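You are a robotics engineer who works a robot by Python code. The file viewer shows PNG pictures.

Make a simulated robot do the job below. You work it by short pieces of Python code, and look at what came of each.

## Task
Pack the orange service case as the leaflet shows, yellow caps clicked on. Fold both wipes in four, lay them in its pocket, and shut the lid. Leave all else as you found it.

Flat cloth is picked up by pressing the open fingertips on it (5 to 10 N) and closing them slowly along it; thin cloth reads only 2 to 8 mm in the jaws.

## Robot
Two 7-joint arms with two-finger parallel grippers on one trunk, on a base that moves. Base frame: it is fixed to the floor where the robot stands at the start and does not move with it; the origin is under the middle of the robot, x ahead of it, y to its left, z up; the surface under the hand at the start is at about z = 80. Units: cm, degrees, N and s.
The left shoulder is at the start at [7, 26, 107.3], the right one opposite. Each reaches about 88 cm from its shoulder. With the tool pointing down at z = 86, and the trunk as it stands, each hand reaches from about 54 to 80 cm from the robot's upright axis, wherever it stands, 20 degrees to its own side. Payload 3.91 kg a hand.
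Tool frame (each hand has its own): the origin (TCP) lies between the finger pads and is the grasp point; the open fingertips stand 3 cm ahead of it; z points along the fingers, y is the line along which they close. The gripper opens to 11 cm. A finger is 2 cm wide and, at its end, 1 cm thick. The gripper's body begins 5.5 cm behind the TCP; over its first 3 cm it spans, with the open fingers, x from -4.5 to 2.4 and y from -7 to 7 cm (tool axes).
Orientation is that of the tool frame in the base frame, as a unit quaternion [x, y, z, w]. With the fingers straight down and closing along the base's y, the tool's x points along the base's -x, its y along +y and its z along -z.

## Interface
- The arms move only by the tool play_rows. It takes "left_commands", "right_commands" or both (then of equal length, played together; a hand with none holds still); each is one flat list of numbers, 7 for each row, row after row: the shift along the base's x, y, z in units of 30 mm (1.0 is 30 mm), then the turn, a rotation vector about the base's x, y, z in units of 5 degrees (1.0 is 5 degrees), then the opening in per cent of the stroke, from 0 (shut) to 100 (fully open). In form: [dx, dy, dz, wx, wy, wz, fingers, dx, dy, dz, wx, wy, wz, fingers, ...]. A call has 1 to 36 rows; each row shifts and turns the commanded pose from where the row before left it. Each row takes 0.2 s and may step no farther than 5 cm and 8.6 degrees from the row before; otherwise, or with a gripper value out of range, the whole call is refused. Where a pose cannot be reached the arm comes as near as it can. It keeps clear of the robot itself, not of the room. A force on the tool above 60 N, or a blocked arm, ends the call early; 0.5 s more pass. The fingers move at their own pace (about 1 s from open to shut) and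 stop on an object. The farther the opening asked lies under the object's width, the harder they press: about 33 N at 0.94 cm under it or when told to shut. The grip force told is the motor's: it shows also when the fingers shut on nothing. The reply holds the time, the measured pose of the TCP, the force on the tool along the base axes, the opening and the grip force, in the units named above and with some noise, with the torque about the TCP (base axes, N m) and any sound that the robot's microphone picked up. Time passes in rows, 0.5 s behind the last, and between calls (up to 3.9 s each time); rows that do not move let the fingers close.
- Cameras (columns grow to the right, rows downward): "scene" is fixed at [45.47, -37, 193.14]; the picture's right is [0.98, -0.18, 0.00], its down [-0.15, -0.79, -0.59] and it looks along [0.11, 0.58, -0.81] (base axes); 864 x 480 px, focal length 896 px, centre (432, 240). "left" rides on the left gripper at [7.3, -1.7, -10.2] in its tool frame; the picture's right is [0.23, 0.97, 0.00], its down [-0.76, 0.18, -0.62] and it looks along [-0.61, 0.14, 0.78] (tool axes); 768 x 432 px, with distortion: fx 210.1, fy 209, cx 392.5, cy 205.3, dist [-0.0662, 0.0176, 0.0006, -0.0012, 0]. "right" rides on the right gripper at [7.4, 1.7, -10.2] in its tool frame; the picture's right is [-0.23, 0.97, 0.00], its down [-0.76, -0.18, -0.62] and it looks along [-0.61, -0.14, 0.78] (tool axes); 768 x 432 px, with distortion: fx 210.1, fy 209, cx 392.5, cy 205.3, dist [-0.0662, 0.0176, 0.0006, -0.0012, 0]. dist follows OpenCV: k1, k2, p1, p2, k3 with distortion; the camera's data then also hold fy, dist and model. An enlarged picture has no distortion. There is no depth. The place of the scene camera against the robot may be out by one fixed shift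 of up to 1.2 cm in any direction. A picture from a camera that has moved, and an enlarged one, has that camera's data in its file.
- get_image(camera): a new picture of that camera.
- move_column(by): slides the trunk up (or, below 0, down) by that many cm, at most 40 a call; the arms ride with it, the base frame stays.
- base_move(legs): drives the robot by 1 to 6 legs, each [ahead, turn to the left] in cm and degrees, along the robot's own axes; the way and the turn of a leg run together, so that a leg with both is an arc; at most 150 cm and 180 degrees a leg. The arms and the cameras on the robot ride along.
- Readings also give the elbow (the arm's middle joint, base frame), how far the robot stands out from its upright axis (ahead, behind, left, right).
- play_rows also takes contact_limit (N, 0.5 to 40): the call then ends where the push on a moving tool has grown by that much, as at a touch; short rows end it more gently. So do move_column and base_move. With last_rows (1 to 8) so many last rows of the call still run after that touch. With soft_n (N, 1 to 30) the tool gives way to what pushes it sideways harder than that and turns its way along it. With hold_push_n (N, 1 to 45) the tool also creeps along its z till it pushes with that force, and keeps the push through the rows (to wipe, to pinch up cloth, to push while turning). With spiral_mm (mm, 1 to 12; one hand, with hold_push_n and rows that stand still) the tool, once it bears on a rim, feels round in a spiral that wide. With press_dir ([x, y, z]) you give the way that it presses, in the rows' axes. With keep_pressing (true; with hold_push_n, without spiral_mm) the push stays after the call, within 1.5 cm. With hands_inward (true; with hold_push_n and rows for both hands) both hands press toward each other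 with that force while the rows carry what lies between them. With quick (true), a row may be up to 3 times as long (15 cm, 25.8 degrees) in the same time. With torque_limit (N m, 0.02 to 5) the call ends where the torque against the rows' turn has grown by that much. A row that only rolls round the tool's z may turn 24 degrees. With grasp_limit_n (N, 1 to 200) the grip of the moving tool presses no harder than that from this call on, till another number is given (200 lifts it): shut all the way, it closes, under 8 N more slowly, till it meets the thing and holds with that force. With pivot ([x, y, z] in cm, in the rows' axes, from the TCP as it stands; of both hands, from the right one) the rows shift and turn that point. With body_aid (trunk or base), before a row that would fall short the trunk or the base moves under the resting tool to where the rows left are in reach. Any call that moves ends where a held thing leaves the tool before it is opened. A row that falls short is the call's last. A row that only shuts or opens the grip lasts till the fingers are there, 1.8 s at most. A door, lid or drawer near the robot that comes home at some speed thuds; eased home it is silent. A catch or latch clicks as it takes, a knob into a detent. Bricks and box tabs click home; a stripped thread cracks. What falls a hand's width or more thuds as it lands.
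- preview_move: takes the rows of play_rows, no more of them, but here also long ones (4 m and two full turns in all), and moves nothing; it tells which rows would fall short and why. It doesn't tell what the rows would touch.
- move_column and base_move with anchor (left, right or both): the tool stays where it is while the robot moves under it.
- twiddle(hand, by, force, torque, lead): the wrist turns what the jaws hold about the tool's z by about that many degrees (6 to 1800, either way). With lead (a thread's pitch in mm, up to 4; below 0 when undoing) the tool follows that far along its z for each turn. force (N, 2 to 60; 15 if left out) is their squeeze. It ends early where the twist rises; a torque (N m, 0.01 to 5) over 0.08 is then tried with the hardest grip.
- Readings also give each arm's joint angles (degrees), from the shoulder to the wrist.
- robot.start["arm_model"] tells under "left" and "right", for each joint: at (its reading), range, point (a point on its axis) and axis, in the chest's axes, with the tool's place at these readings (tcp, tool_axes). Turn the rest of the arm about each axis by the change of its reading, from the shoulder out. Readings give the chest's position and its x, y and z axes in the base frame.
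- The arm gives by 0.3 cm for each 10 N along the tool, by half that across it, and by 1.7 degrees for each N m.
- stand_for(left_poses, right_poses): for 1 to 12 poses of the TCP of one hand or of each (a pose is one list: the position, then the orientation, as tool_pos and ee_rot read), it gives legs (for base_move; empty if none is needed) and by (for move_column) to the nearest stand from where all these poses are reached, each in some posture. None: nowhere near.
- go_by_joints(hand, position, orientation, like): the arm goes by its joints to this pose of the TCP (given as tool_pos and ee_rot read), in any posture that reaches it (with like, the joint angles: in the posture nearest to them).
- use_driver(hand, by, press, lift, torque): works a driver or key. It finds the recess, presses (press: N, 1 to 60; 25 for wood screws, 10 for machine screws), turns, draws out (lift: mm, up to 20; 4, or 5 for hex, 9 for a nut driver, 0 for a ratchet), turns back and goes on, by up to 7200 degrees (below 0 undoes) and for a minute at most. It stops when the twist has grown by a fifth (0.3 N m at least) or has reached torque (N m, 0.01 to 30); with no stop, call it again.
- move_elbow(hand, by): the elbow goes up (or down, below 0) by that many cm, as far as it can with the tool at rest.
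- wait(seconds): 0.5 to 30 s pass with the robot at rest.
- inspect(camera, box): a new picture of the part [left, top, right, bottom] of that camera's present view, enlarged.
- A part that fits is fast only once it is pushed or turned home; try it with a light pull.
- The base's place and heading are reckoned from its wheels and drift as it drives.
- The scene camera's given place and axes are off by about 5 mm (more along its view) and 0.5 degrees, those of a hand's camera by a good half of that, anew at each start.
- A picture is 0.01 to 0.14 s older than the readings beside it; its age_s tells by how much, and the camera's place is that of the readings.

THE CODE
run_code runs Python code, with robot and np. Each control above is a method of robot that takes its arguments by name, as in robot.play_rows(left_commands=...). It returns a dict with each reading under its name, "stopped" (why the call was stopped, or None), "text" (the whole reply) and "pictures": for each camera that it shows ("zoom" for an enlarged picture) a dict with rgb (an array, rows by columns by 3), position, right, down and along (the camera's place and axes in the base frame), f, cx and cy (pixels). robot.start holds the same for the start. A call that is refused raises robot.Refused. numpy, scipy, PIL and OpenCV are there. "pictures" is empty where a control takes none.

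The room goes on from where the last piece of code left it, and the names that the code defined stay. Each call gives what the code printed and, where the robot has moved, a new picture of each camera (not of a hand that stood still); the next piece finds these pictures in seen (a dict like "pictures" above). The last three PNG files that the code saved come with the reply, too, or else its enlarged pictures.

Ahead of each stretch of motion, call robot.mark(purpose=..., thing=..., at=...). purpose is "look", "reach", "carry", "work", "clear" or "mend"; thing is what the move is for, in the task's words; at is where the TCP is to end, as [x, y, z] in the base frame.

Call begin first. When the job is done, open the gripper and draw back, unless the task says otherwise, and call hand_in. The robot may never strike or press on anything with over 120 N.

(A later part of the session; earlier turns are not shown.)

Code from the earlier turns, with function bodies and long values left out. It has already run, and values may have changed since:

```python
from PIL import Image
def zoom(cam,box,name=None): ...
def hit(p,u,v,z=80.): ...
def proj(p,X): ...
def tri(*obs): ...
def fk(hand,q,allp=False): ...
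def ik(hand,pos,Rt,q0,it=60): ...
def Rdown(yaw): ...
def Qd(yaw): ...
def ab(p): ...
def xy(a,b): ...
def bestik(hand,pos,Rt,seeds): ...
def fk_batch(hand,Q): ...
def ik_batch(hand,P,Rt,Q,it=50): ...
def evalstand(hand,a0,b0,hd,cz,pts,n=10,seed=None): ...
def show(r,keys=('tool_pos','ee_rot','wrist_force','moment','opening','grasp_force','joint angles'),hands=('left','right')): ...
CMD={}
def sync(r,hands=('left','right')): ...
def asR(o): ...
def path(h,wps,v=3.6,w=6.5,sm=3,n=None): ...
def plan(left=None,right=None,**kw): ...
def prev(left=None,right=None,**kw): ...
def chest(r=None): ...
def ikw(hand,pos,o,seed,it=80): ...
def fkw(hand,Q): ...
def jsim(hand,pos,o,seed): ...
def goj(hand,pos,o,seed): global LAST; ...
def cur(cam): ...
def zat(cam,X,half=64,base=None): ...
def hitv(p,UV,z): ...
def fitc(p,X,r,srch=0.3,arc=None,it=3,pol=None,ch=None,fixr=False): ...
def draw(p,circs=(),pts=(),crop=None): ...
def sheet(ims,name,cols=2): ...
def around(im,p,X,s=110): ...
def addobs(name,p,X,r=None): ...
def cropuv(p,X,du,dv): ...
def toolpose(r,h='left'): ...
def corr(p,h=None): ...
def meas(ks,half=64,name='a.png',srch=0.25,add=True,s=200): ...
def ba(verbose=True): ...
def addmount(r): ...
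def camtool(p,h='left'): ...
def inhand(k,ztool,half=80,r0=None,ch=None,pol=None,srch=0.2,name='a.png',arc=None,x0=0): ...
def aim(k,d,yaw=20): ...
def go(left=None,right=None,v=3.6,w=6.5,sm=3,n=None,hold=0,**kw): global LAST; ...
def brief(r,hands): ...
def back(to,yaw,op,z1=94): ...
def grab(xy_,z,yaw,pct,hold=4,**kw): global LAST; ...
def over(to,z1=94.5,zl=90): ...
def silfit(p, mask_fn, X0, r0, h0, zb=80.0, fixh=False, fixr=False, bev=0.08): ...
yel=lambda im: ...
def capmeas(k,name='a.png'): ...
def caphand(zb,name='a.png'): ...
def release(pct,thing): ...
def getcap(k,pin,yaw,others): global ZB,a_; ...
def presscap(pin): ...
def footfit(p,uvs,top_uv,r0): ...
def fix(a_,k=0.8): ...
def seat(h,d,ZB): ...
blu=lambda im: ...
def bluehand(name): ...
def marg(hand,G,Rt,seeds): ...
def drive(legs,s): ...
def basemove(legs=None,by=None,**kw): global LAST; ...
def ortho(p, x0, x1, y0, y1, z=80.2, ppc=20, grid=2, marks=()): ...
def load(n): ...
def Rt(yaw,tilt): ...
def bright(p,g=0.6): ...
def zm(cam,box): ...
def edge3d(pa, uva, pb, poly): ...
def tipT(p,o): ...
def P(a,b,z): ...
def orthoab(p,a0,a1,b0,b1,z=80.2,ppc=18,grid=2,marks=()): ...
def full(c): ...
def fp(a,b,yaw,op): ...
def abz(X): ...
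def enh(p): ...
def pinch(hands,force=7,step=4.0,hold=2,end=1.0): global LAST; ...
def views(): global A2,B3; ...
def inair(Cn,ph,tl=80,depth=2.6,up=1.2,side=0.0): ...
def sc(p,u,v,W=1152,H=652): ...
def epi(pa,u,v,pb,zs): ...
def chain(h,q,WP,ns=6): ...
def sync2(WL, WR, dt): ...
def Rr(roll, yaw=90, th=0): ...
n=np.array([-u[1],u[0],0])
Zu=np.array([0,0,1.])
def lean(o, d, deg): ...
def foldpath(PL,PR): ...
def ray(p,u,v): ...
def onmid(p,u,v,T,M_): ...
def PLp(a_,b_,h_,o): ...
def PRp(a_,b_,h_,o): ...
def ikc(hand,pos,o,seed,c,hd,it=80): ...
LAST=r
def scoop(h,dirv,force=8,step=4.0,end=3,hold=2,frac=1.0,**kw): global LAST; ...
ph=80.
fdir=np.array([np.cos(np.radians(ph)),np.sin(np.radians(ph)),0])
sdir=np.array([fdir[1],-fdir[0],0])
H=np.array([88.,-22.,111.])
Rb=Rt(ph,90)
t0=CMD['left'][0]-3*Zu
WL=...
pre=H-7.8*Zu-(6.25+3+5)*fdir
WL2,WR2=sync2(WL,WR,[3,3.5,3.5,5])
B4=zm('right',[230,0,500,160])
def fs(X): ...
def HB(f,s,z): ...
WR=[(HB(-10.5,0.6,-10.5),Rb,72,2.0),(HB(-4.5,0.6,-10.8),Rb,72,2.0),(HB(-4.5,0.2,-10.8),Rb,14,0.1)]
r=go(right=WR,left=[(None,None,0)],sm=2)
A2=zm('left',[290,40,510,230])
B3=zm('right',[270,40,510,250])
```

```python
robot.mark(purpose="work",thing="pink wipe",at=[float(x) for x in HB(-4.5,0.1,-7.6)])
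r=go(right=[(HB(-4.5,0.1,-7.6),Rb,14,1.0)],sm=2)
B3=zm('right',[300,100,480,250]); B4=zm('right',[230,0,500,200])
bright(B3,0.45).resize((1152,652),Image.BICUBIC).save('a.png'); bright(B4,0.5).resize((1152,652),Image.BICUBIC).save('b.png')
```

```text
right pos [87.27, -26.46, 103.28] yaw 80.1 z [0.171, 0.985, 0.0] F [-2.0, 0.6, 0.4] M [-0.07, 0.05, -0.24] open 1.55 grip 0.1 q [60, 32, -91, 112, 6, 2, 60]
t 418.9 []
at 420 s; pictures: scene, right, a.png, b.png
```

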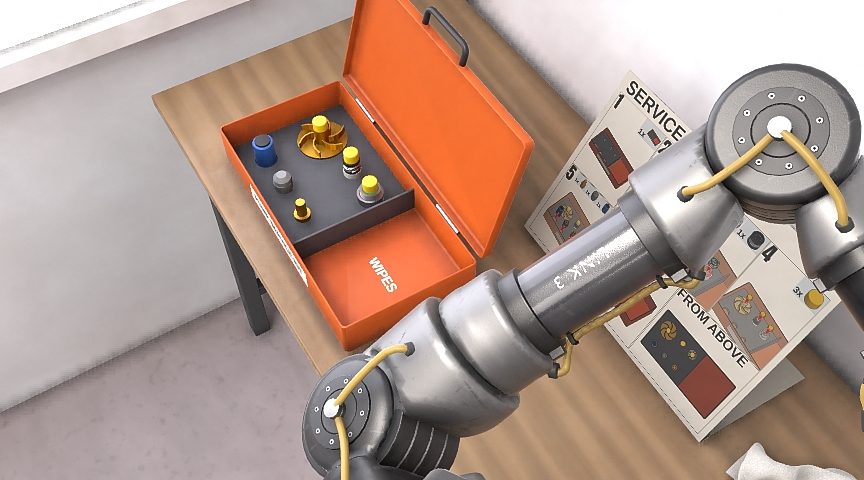

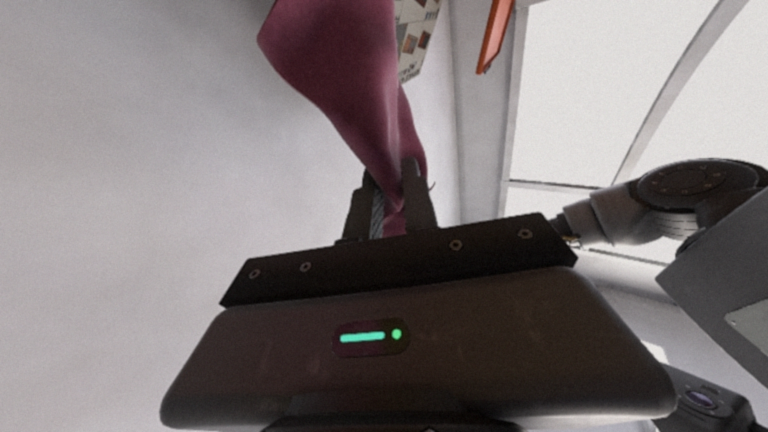

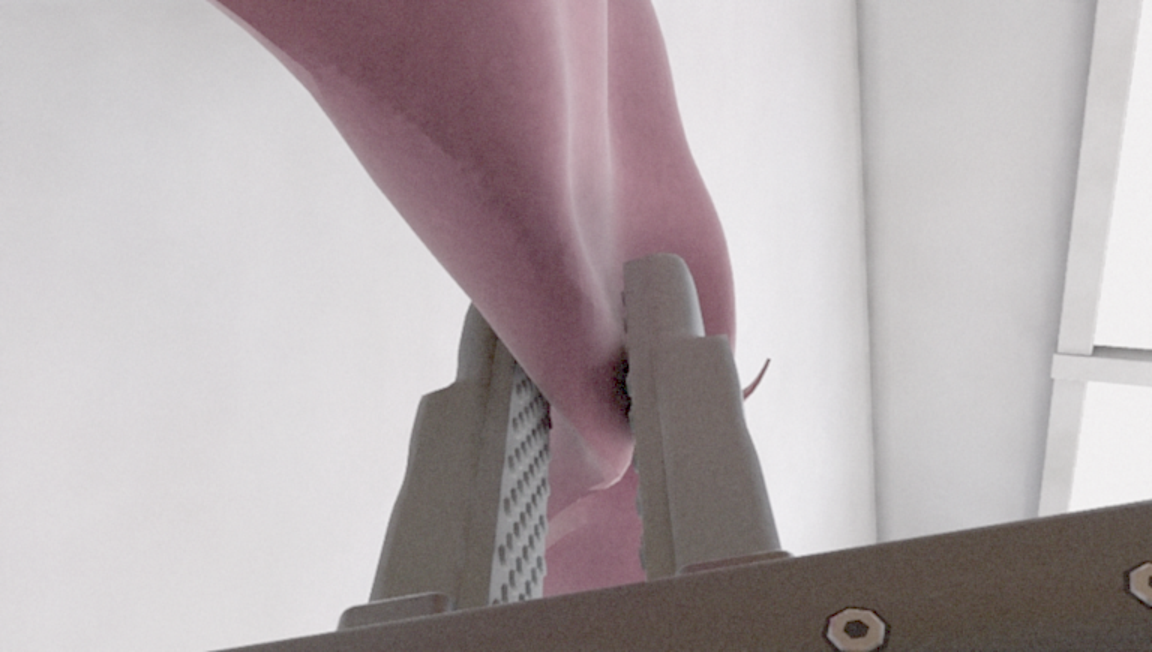

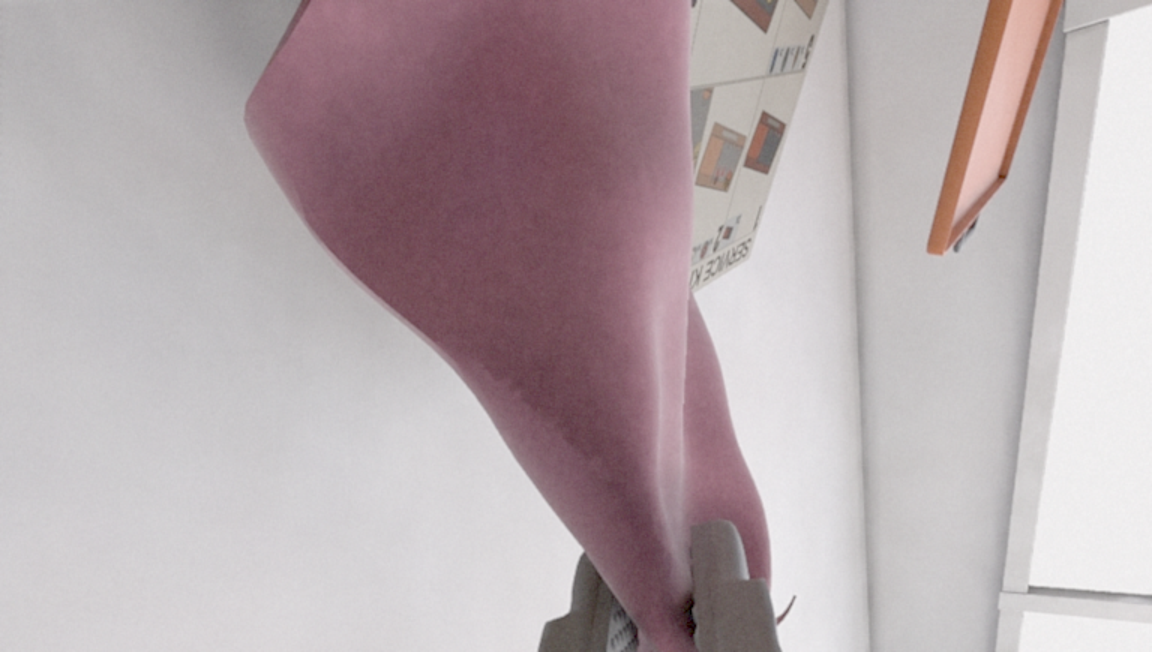

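```python
robot.mark(purpose="mend",thing="pink wipe",at=[float(x) for x in HB(-4.5,0.2,-7.6)])
r=go(right=[(HB(-4.5,0.2,-7.6),Rb,55)],sm=1,n=2,hold=3)
B3=zm('right',[300,100,480,250]); B4=zm('right',[230,0,500,200])
bright(B3,0.45).resize((1152,652),Image.BICUBIC).save('a.png'); bright(B4,0.5).resize((1152,652),Image.BICUBIC).save('b.png')
```

```text
right pos [87.34, -26.48, 103.31] yaw 80.1 z [0.171, 0.985, 0.0] F [-1.8, 0.5, 0.5] M [-0.07, 0.04, -0.22] open 6.04 grip 0.0 q [60, 32, -91, 111, 6, 2, 60]
t 421.6 []
at 422 s; pictures: scene, right, a.png, b.png
```

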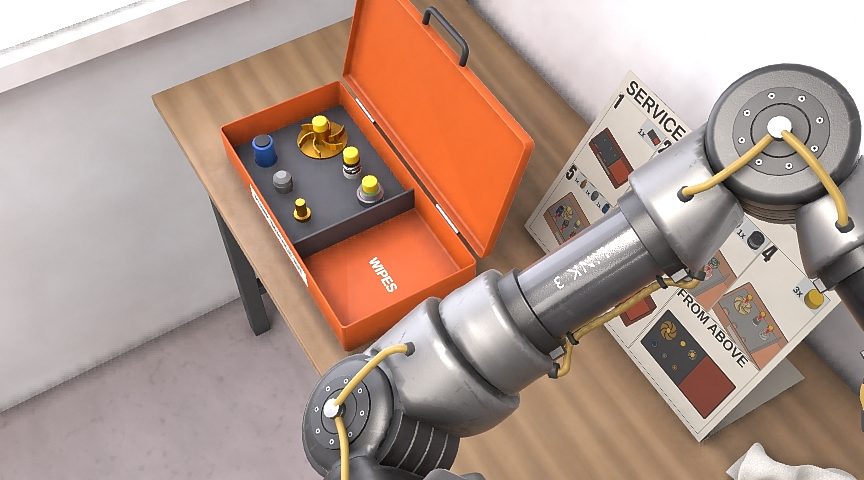

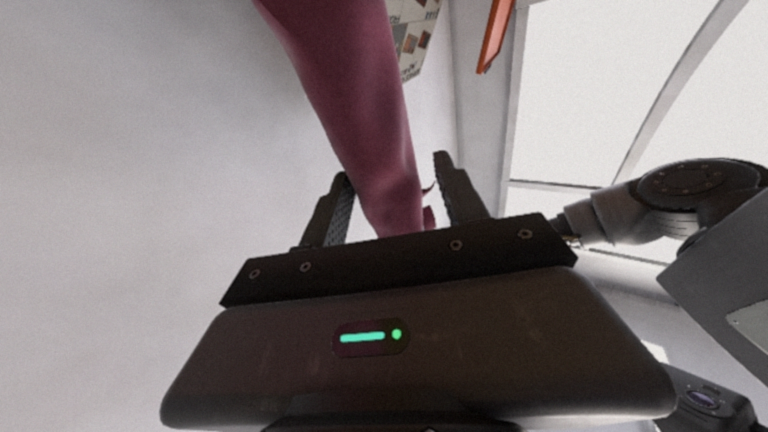

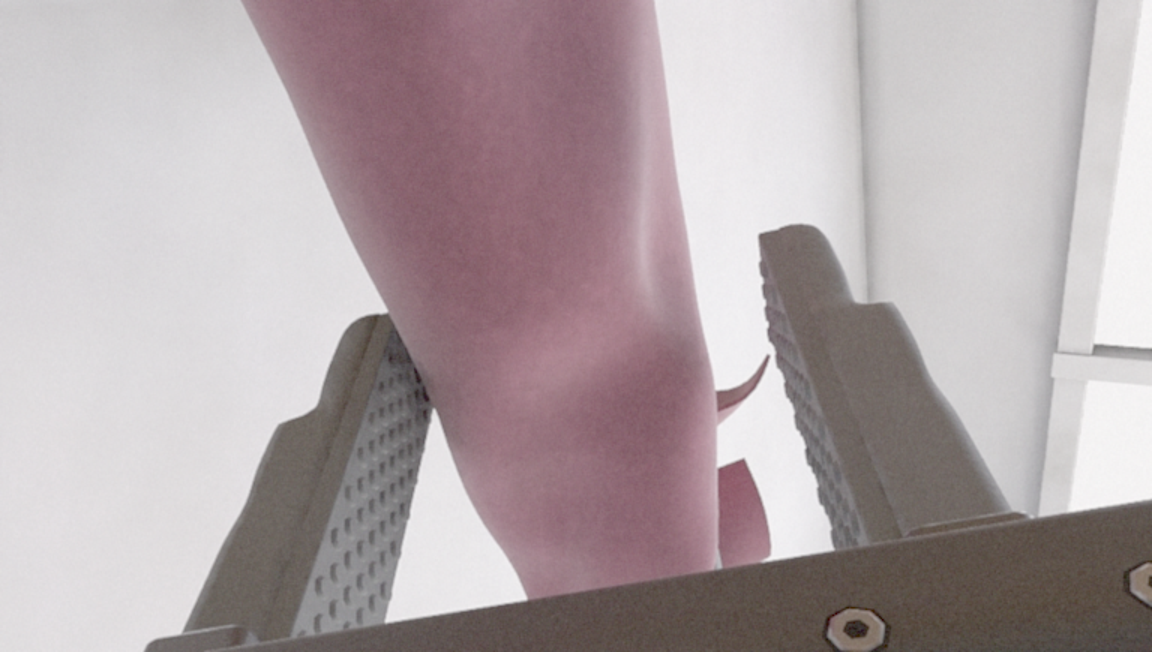

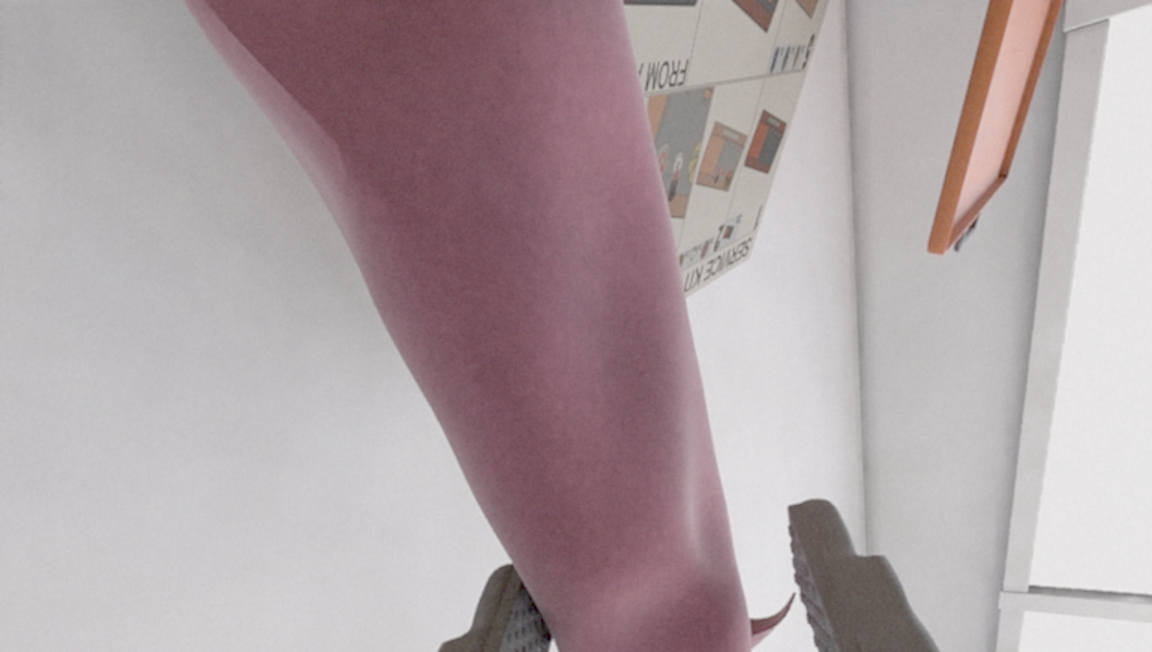

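```python
robot.mark(purpose="work",thing="pink wipe",at=[float(x) for x in HB(-4.5,0.1,-7.6)])
r=go(right=[(HB(-4.5,0.1,-7.6),Rb,0)],sm=1,n=6,hold=2)
B3=zm('right',[300,100,480,250]); B4=zm('right',[230,0,500,200])
bright(B3,0.45).resize((1152,652),Image.BICUBIC).save('a.png'); bright(B4,0.5).resize((1152,652),Image.BICUBIC).save('b.png')
```

```text
right pos [87.2, -26.51, 103.25] yaw 80.1 z [0.171, 0.985, 0.002] F [-1.8, 0.4, 0.7] M [-0.08, 0.04, -0.23] open 0.36 grip 8.6 q [60, 32, -90, 112, 6, 2, 60]
t 444.1 []
at 444 s; pictures: scene, right, a.png, b.png
```

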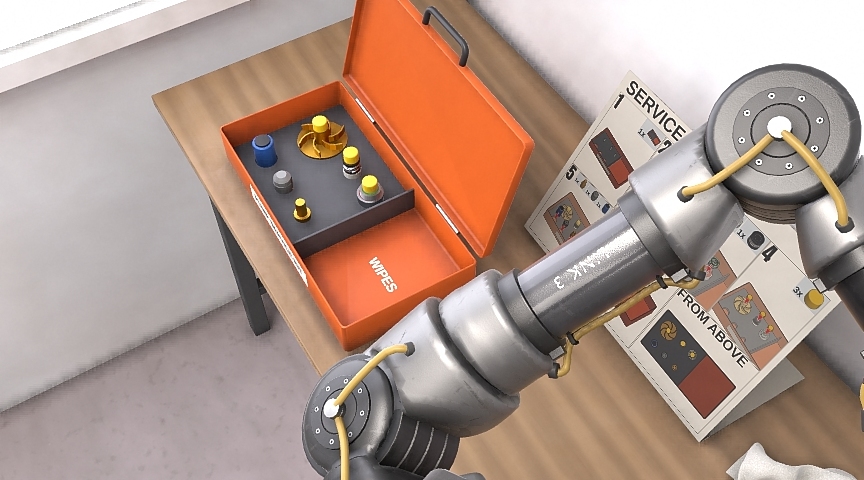

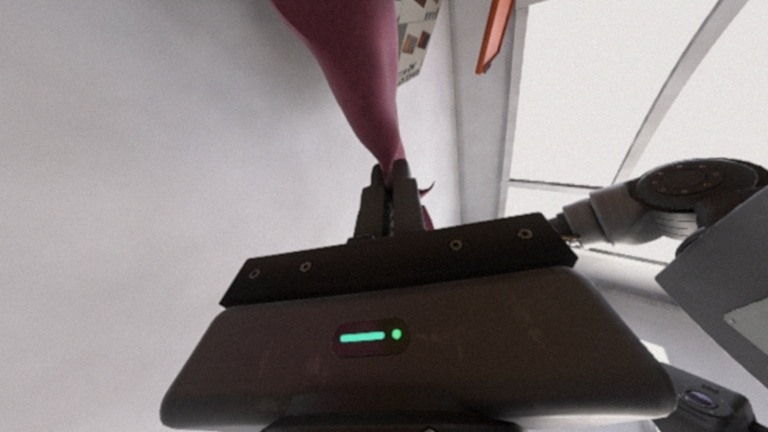

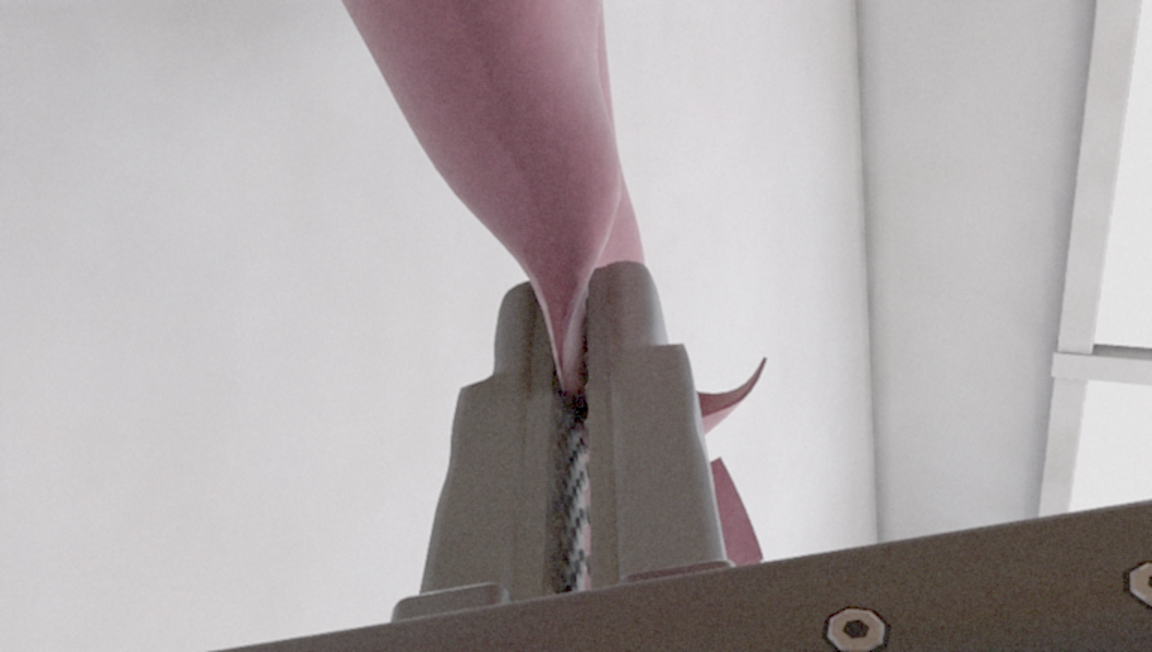

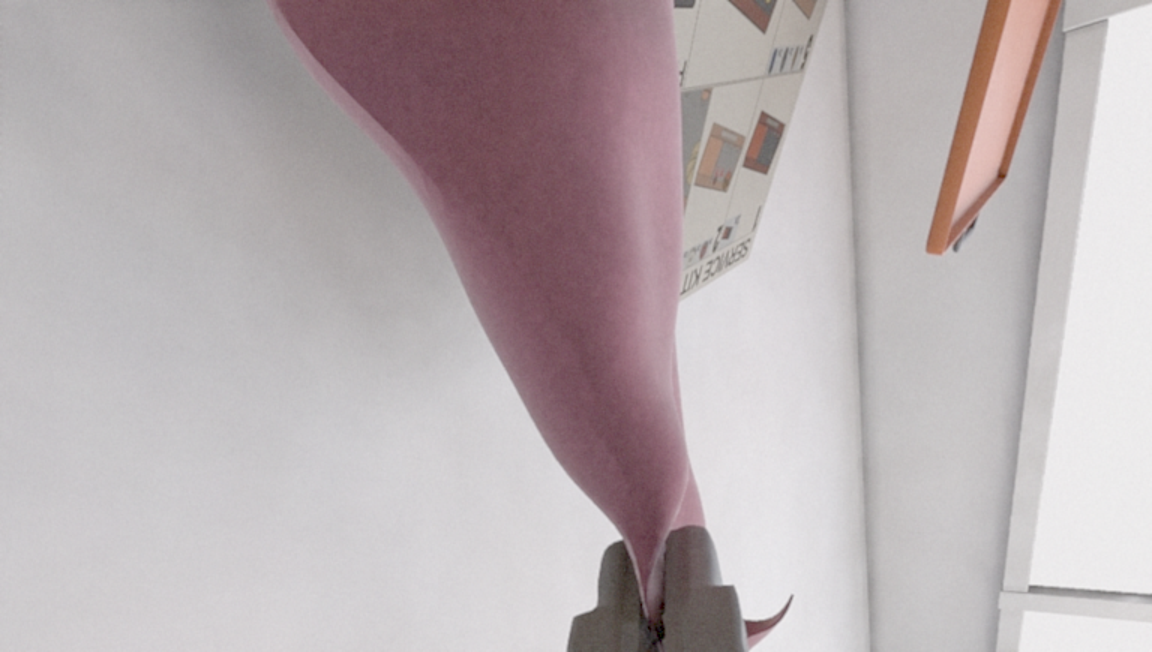

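```python
yl=ph-180
WL=[]
for ang,rad in ((30,6.0),(60,5.8),(90,5.6),(115,5.4)):
    a_=np.radians(ang); WL.append((tipT(HB(0,0.3+rad*np.sin(a_),-6.3+rad*np.cos(a_)),yl),yl,None,1.3))
robot.mark(purpose="work",thing="pink wipe",at=[float(x) for x in WL[-1][0]])
r=go(left=WL,sm=2)
A2=zm('left',[200,20,510,240]); B4=zm('right',[230,0,520,250])
bright(A2,0.7).resize((1152,652),Image.BICUBIC).save('a.png'); bright(B4,0.5).resize((1152,652),Image.BICUBIC).save('b.png')
```

```text
left pos [92.93, -22.91, 105.63] yaw -100.1 z [-0.022, -0.005, -1.0] F [-10.2, 0.5, 14.1] M [-0.02, 0.66, -0.12] open 0.49 grip 32.9 q [116, 9, -116, 96, -65, 24, 75]
t 446.7 []
at 447 s; pictures: scene, right, left, a.png, b.png
```

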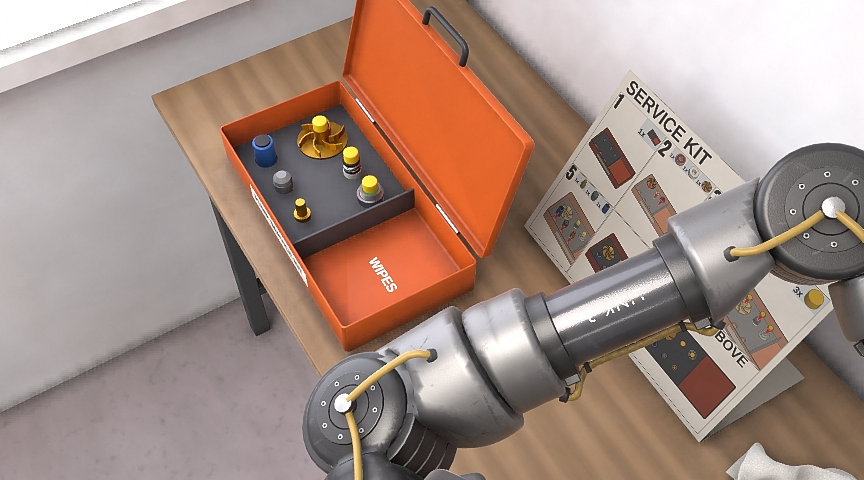

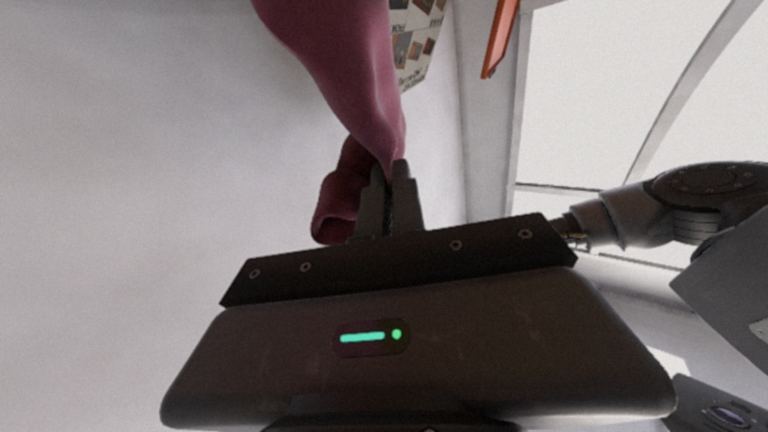

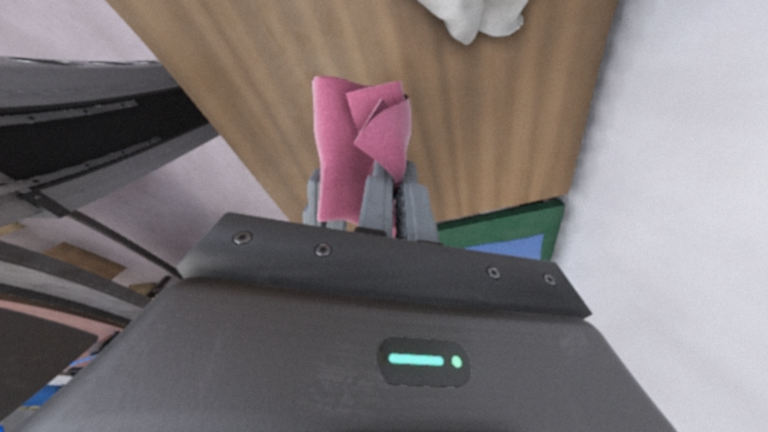

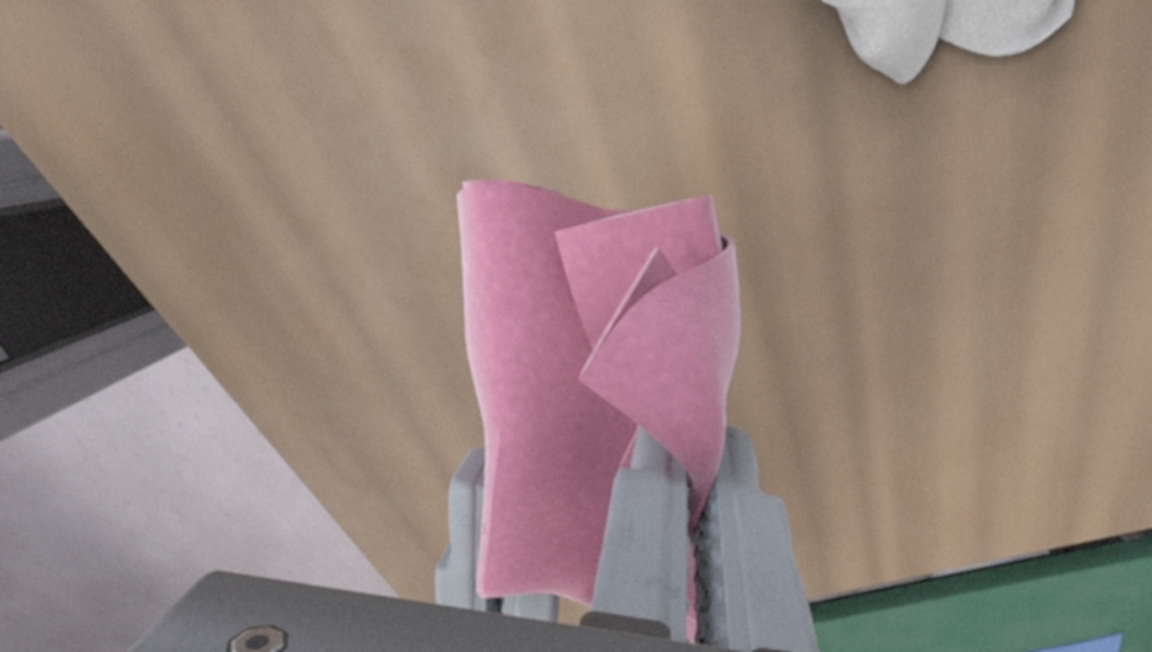

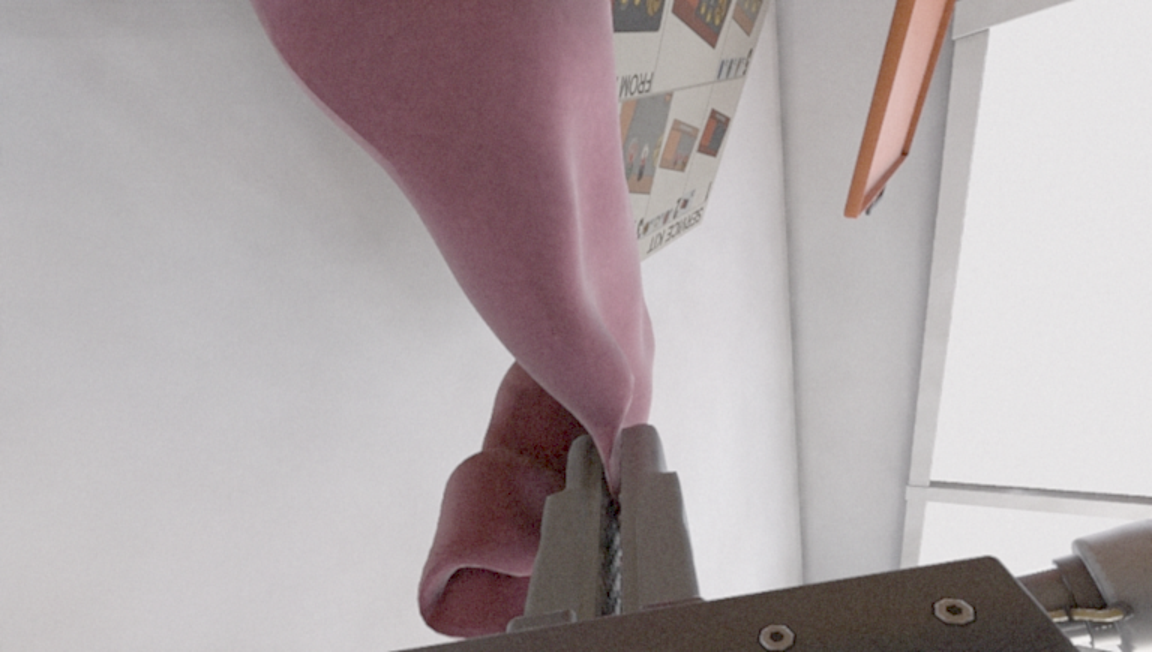

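```python
WL=[(tipT(HB(0,5.0,-7.3),yl),yl,0,1.4),(tipT(HB(0,5.8,-6.3),yl),yl,36,0.7),(tipT(HB(0,6.0,-2.0),yl),yl,42,2.0),(tipT(HB(0.3,1.0,1.0),yl),yl,45,2.5)]
robot.mark(purpose="clear",thing="pink wipe",at=[float(x) for x in WL[-1][0]])
r=go(left=WL,sm=2,hold=1)
A2=zm('left',[280,40,520,240]); B4=zm('right',[200,0,520,250])
bright(A2,0.7).resize((1152,652),Image.BICUBIC).save('a.png'); bright(B4,0.5).resize((1152,652),Image.BICUBIC).save('b.png')
```

```text
left pos [89.02, -21.8, 114.7] yaw -99.9 z [0.0, 0.0, -1.0] F [-0.1, -0.7, 0.2] M [0.09, -0.01, -0.01] open 4.92 grip 0.0 q [126, 13, -111, 104, -70, 31, 80]
t 449.0 []
at 449 s; pictures: scene, right, left, a.png, b.png
```

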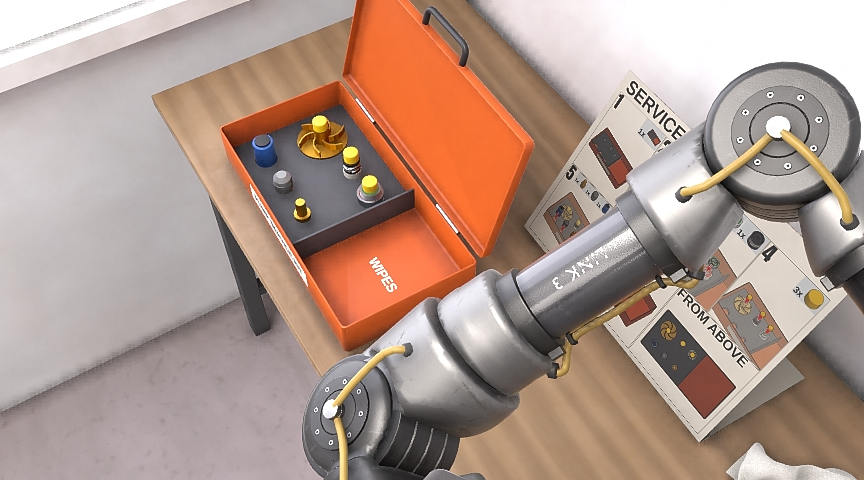

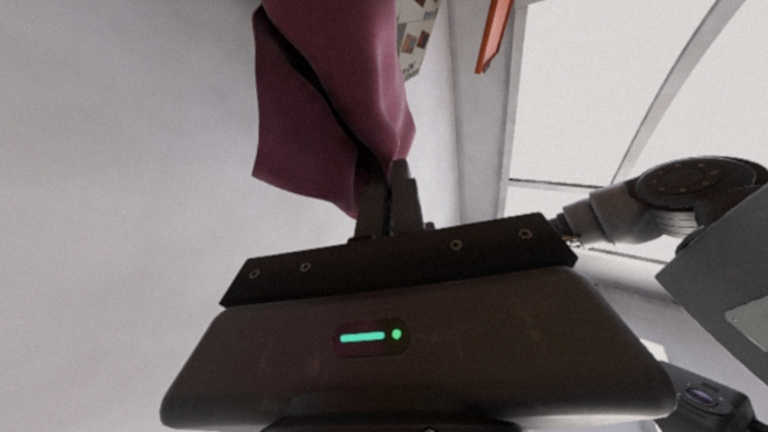

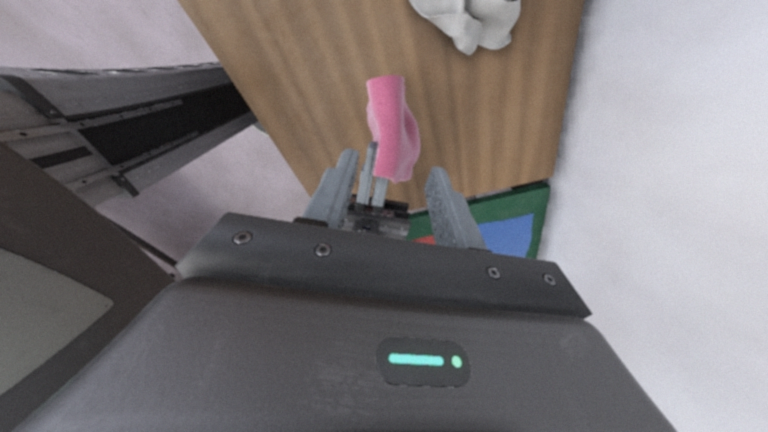

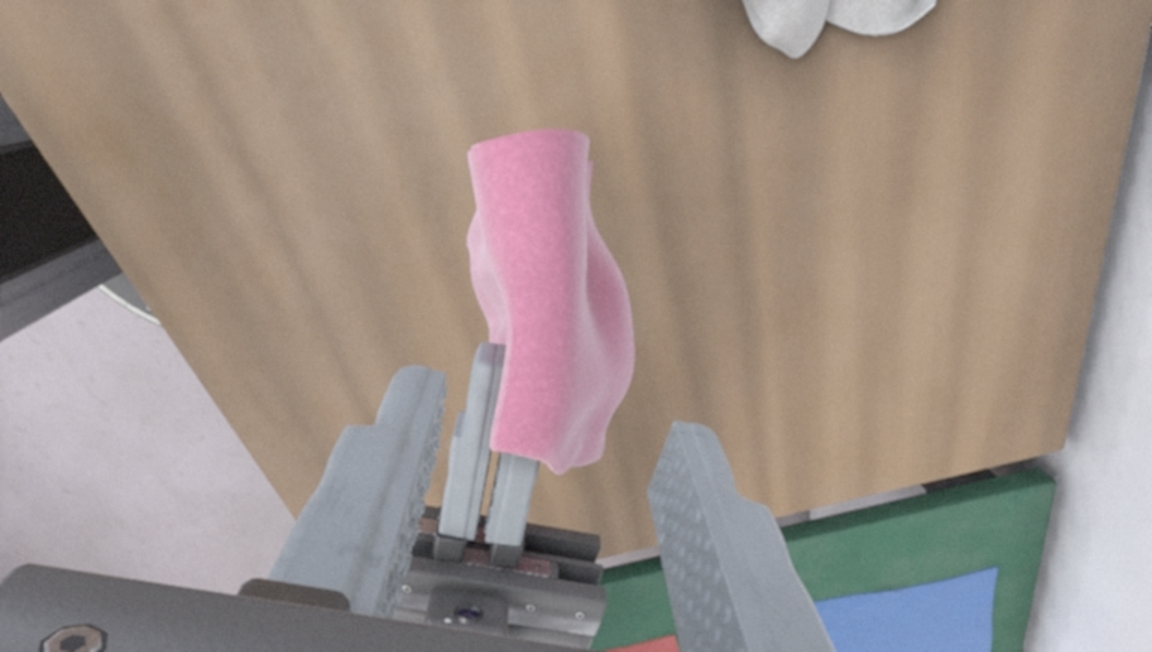

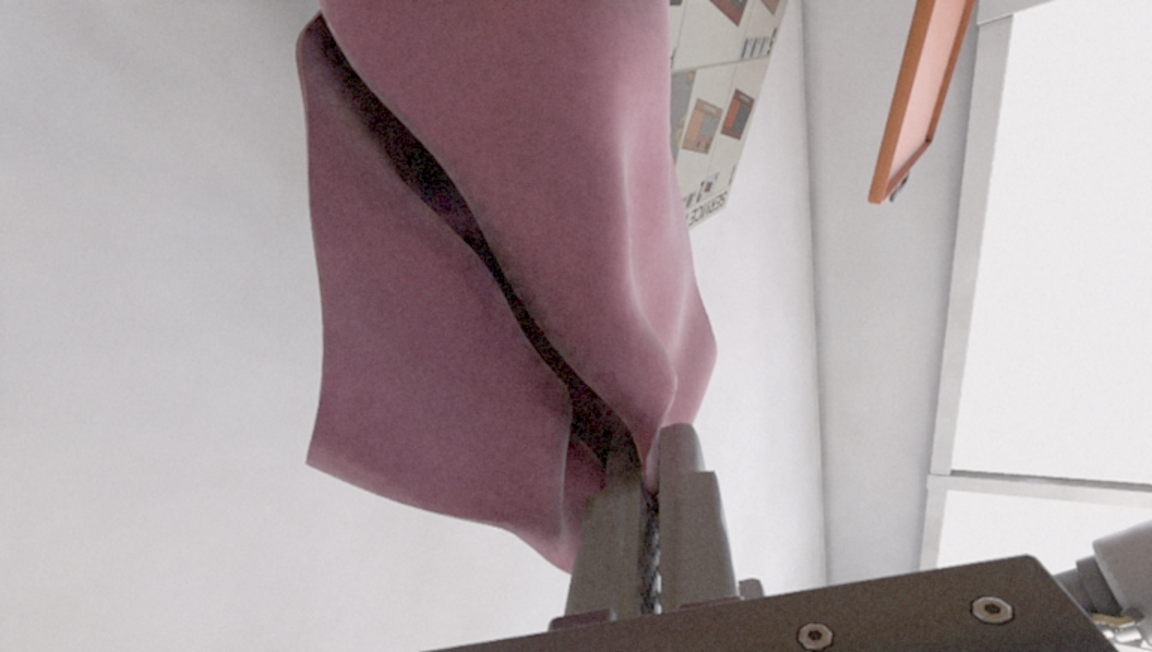

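```python
for uv in ((307,463),(570,572),(300,40),(322,300),(570,395),(717,352)):
    o,d=ray(*sc(B4,*uv)); print(uv,[(fs(X),np.round(proj(A2,X)*1.5).astype(int).tolist()) for X in [o+d*(((H+k*fdir)-o)@fdir)/(d@fdir) for k in (-10,-8,-6,-3,0,4)]])
for uv in ((470,150),(588,135),(495,450),(555,470),(603,458),(633,350),(468,240),(510,340),(585,300)):
    print(uv,[fs(hit(*sc(A2,*uv),z)) for z in (105,104,101,97,93)])
A3=zm('left',[340,60,450,200]); bright(A3,0.8).resize((1152,652),Image.BICUBIC).save('a.png')
```

```text
(307, 463) [([-10.0, 3.0, -13.3], [542, 484]), ([-8.0, 4.8, -12.6], [588, 466]), ([-6.0, 6.5, -11.8], [638, 445]), ([-3.0, 9.2, -10.6], [724, 410]), ([-0.0, 11.8, -9.4], [828, 367]), ([4.0, 15.4, -7.8], [1002, 296])]
(570, 572) [([-10.0, 0.7, -11.0], [493, 502]), ([-8.0, 1.5, -9.4], [518, 491]), ([-6.0, 2.4, -7.7], [547, 477]), ([-3.0, 3.7, -5.2], [604, 451]), ([0.0, 4.9, -2.6], [683, 415]), ([4.0, 6.6, 0.7], [857, 335])]
(300, 40) [([-10.0, 0.8, -16.4], [503, 445]), ([-8.0, 1.8, -16.8], [528, 411]), ([-6.0, 2.7, -17.2], [553, 376]), ([-3.0, 4.0, -17.8], [594, 321]), ([-0.0, 5.4, -18.4], [638, 260]), ([4.0, 7.2, -19.2], [703, 173])]
(322, 300) [([-10.0, 1.8, -14.8], [519, 464]), ([-8.0, 3.1, -14.6], [552, 437]), ([-6.0, 4.3, -14.4], [588, 408]), ([-3.0, 6.2, -14.1], [646, 361]), ([0.0, 8.2, -13.8], [713, 306]), ([4.0, 10.7, -13.4], [817, 222])]
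(570, 395) [([-10.0, -0.1, -13.4], [480, 471]), ([-8.0, 0.4, -12.7], [496, 447]), ([-6.0, 0.9, -11.9], [515, 419]), ([-3.0, 1.7, -10.8], [547, 370]), ([0.0, 2.5, -9.6], [587, 310]), ([4.0, 3.5, -8.1], [656, 206])]
(717, 352) [([-10.0, -1.7, -13.5], [448, 464]), ([-8.0, -1.8, -12.8], [450, 436]), ([-6.0, -1.9, -12.1], [452, 404]), ([-3.0, -2.0, -11.0], [455, 348]), ([-0.0, -2.1, -9.9], [460, 278]), ([4.0, -2.3, -8.5], [467, 155])]
(470, 150) [[4.5, -2.1, -6.0], [4.4, -2.1, -7.0], [3.9, -2.4, -10.0], [3.3, -2.7, -14.0], [2.7, -3.0, -18.0]]
(588, 135) [[5.5, 0.9, -6.0], [5.4, 1.0, -7.0], [5.1, 1.2, -10.0], [4.8, 1.5, -14.0], [4.4, 1.8, -18.0]]
(495, 450) [[-4.3, 0.1, -6.0], [-4.9, 0.2, -7.0], [-6.6, 0.3, -10.0], [-9.0, 0.4, -14.0], [-11.4, 0.6, -18.0]]
(555, 470) [[-4.6, 2.4, -6.0], [-5.2, 2.5, -7.0], [-7.0, 3.0, -10.0], [-9.5, 3.5, -14.0], [-11.9, 4.1, -18.0]]
(603, 458) [[-3.8, 3.9, -6.0], [-4.3, 4.1, -7.0], [-6.0, 4.8, -10.0], [-8.3, 5.7, -14.0], [-10.5, 6.6, -18.0]]
(633, 350) [[0.2, 3.8, -6.0], [-0.1, 4.0, -7.0], [-1.2, 4.6, -10.0], [-2.6, 5.5, -14.0], [-4.1, 6.4, -18.0]]
(468, 240) [[2.3, -1.8, -6.0], [2.0, -1.8, -7.0], [1.3, -2.0, -10.0], [0.2, -2.3, -14.0], [-0.8, -2.5, -18.0]]
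(510, 340) [[-0.3, -0.1, -6.0], [-0.7, -0.1, -7.0], [-1.8, 0.0, -10.0], [-3.4, 0.1, -14.0], [-5.0, 0.2, -18.0]]
(585, 300) [[1.4, 1.9, -6.0], [1.1, 2.0, -7.0], [0.2, 2.4, -10.0], [-1.0, 2.9, -14.0], [-2.2, 3.4, -18.0]]
at 449 s; pictures: a.png
```

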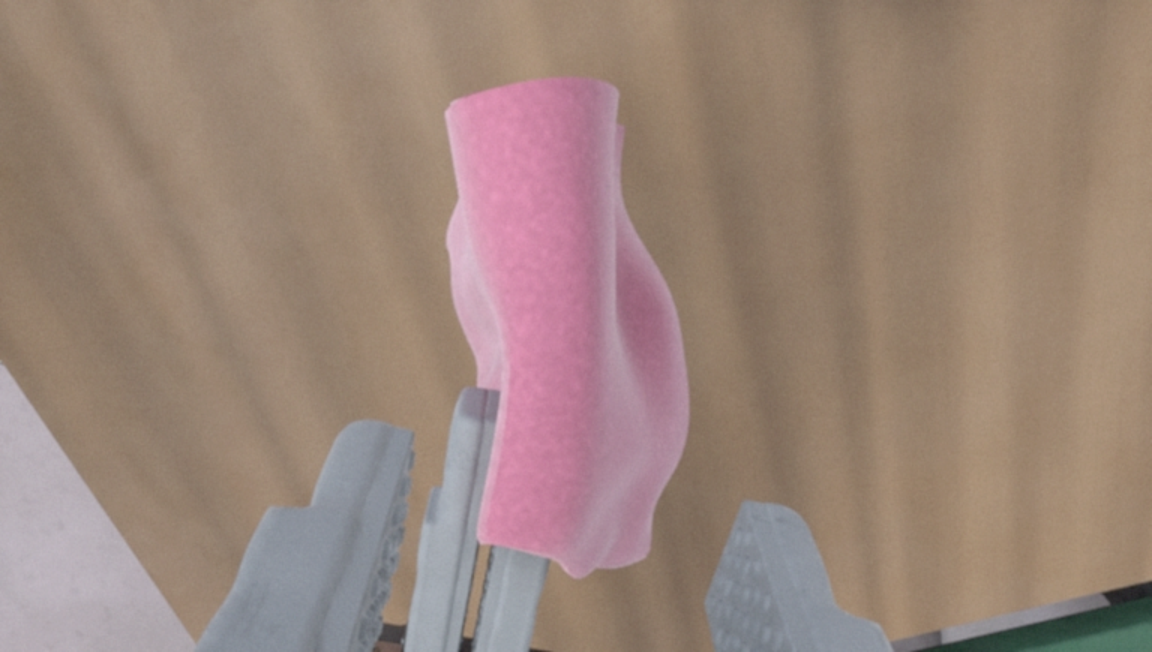

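```python
A2o=A2; A3o=A3
oS=lean(yl,sdir,25)
p_=tipT(HB(-1.0,12,-2.0),oS)
robot.mark(purpose="look",thing="pink wipe",at=[float(x) for x in p_])
r=prev(left=[(p_,oS,100)])
if 'every row' in r['text']:
    r=go(left=[(p_,oS,100)])
    Lf=full('left'); uu,vv=proj(Lf,HB(-1,1,-12)); print(uu,vv)
    A2=zm('left',[int(uu-110),int(max(vv-80,0)),int(uu+110),int(vv+80)]); bright(A2,0.7).resize((1152,652),Image.BICUBIC).save('a.png')
```

```text
{'left': 6} left hand would fall short: row 5, 6 (row 5: joint 3 at its end (1 is at the shoulder); short by 2.1 cm and 4.0 degrees; no clear posture reaches the last pose from here; it does with the base 10.0 cm ahead and 0.0 to the left; it does with the tool turned by [-3.0, -15.0, 0.0] degrees about the base axes; with body_aid the robot looks for a place from which the rows are in reach)
at 449 s; pictures: scene
```

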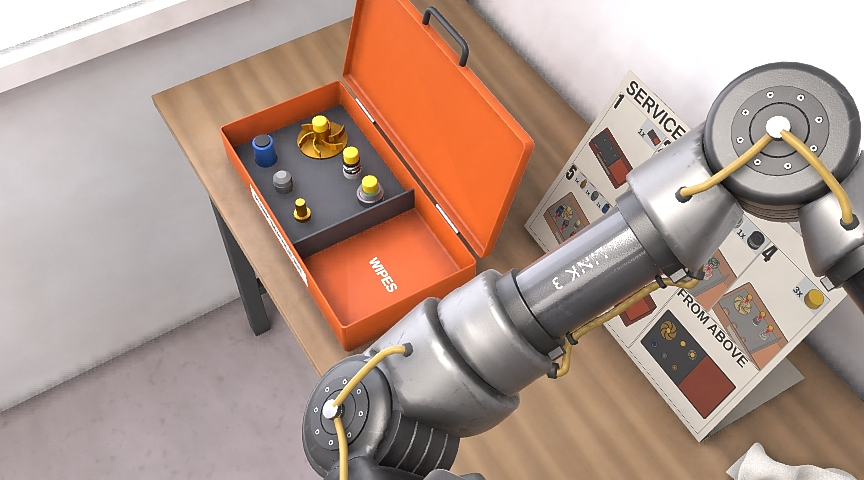

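```python
p_=tipT(HB(1.0,12,-10.0),yl)
WL=[(tipT(HB(0.8,9,-1.0),yl),yl,40),(p_,yl,40)]
robot.mark(purpose="look",thing="pink wipe",at=[float(x) for x in p_])
r=prev(left=WL)
if 'every row' in r['text']:
    r=go(left=WL)
    Lf=full('left'); uu,vv=proj(Lf,HB(-1,1,-12)); print(uu,vv)
    A2=zm('left',[int(uu-130),int(max(vv-90,0)),int(uu+130),int(vv+90)]); bright(A2,0.7).resize((1152,652),Image.BICUBIC).save('a.png')
```

```text
{'left': 7} every row is in reach
left pos [100.08, -23.15, 103.61] yaw -100.0 z [0.001, -0.002, -1.0] F [0.1, -0.6, -0.1] M [0.07, 0.02, 0.0] open 4.32 grip 0.0 q [112, 3, -123, 76, -64, 29, 64]
t 451.3 []
246.5130974906033 155.34051584359548
at 452 s; pictures: scene, left, a.png
```

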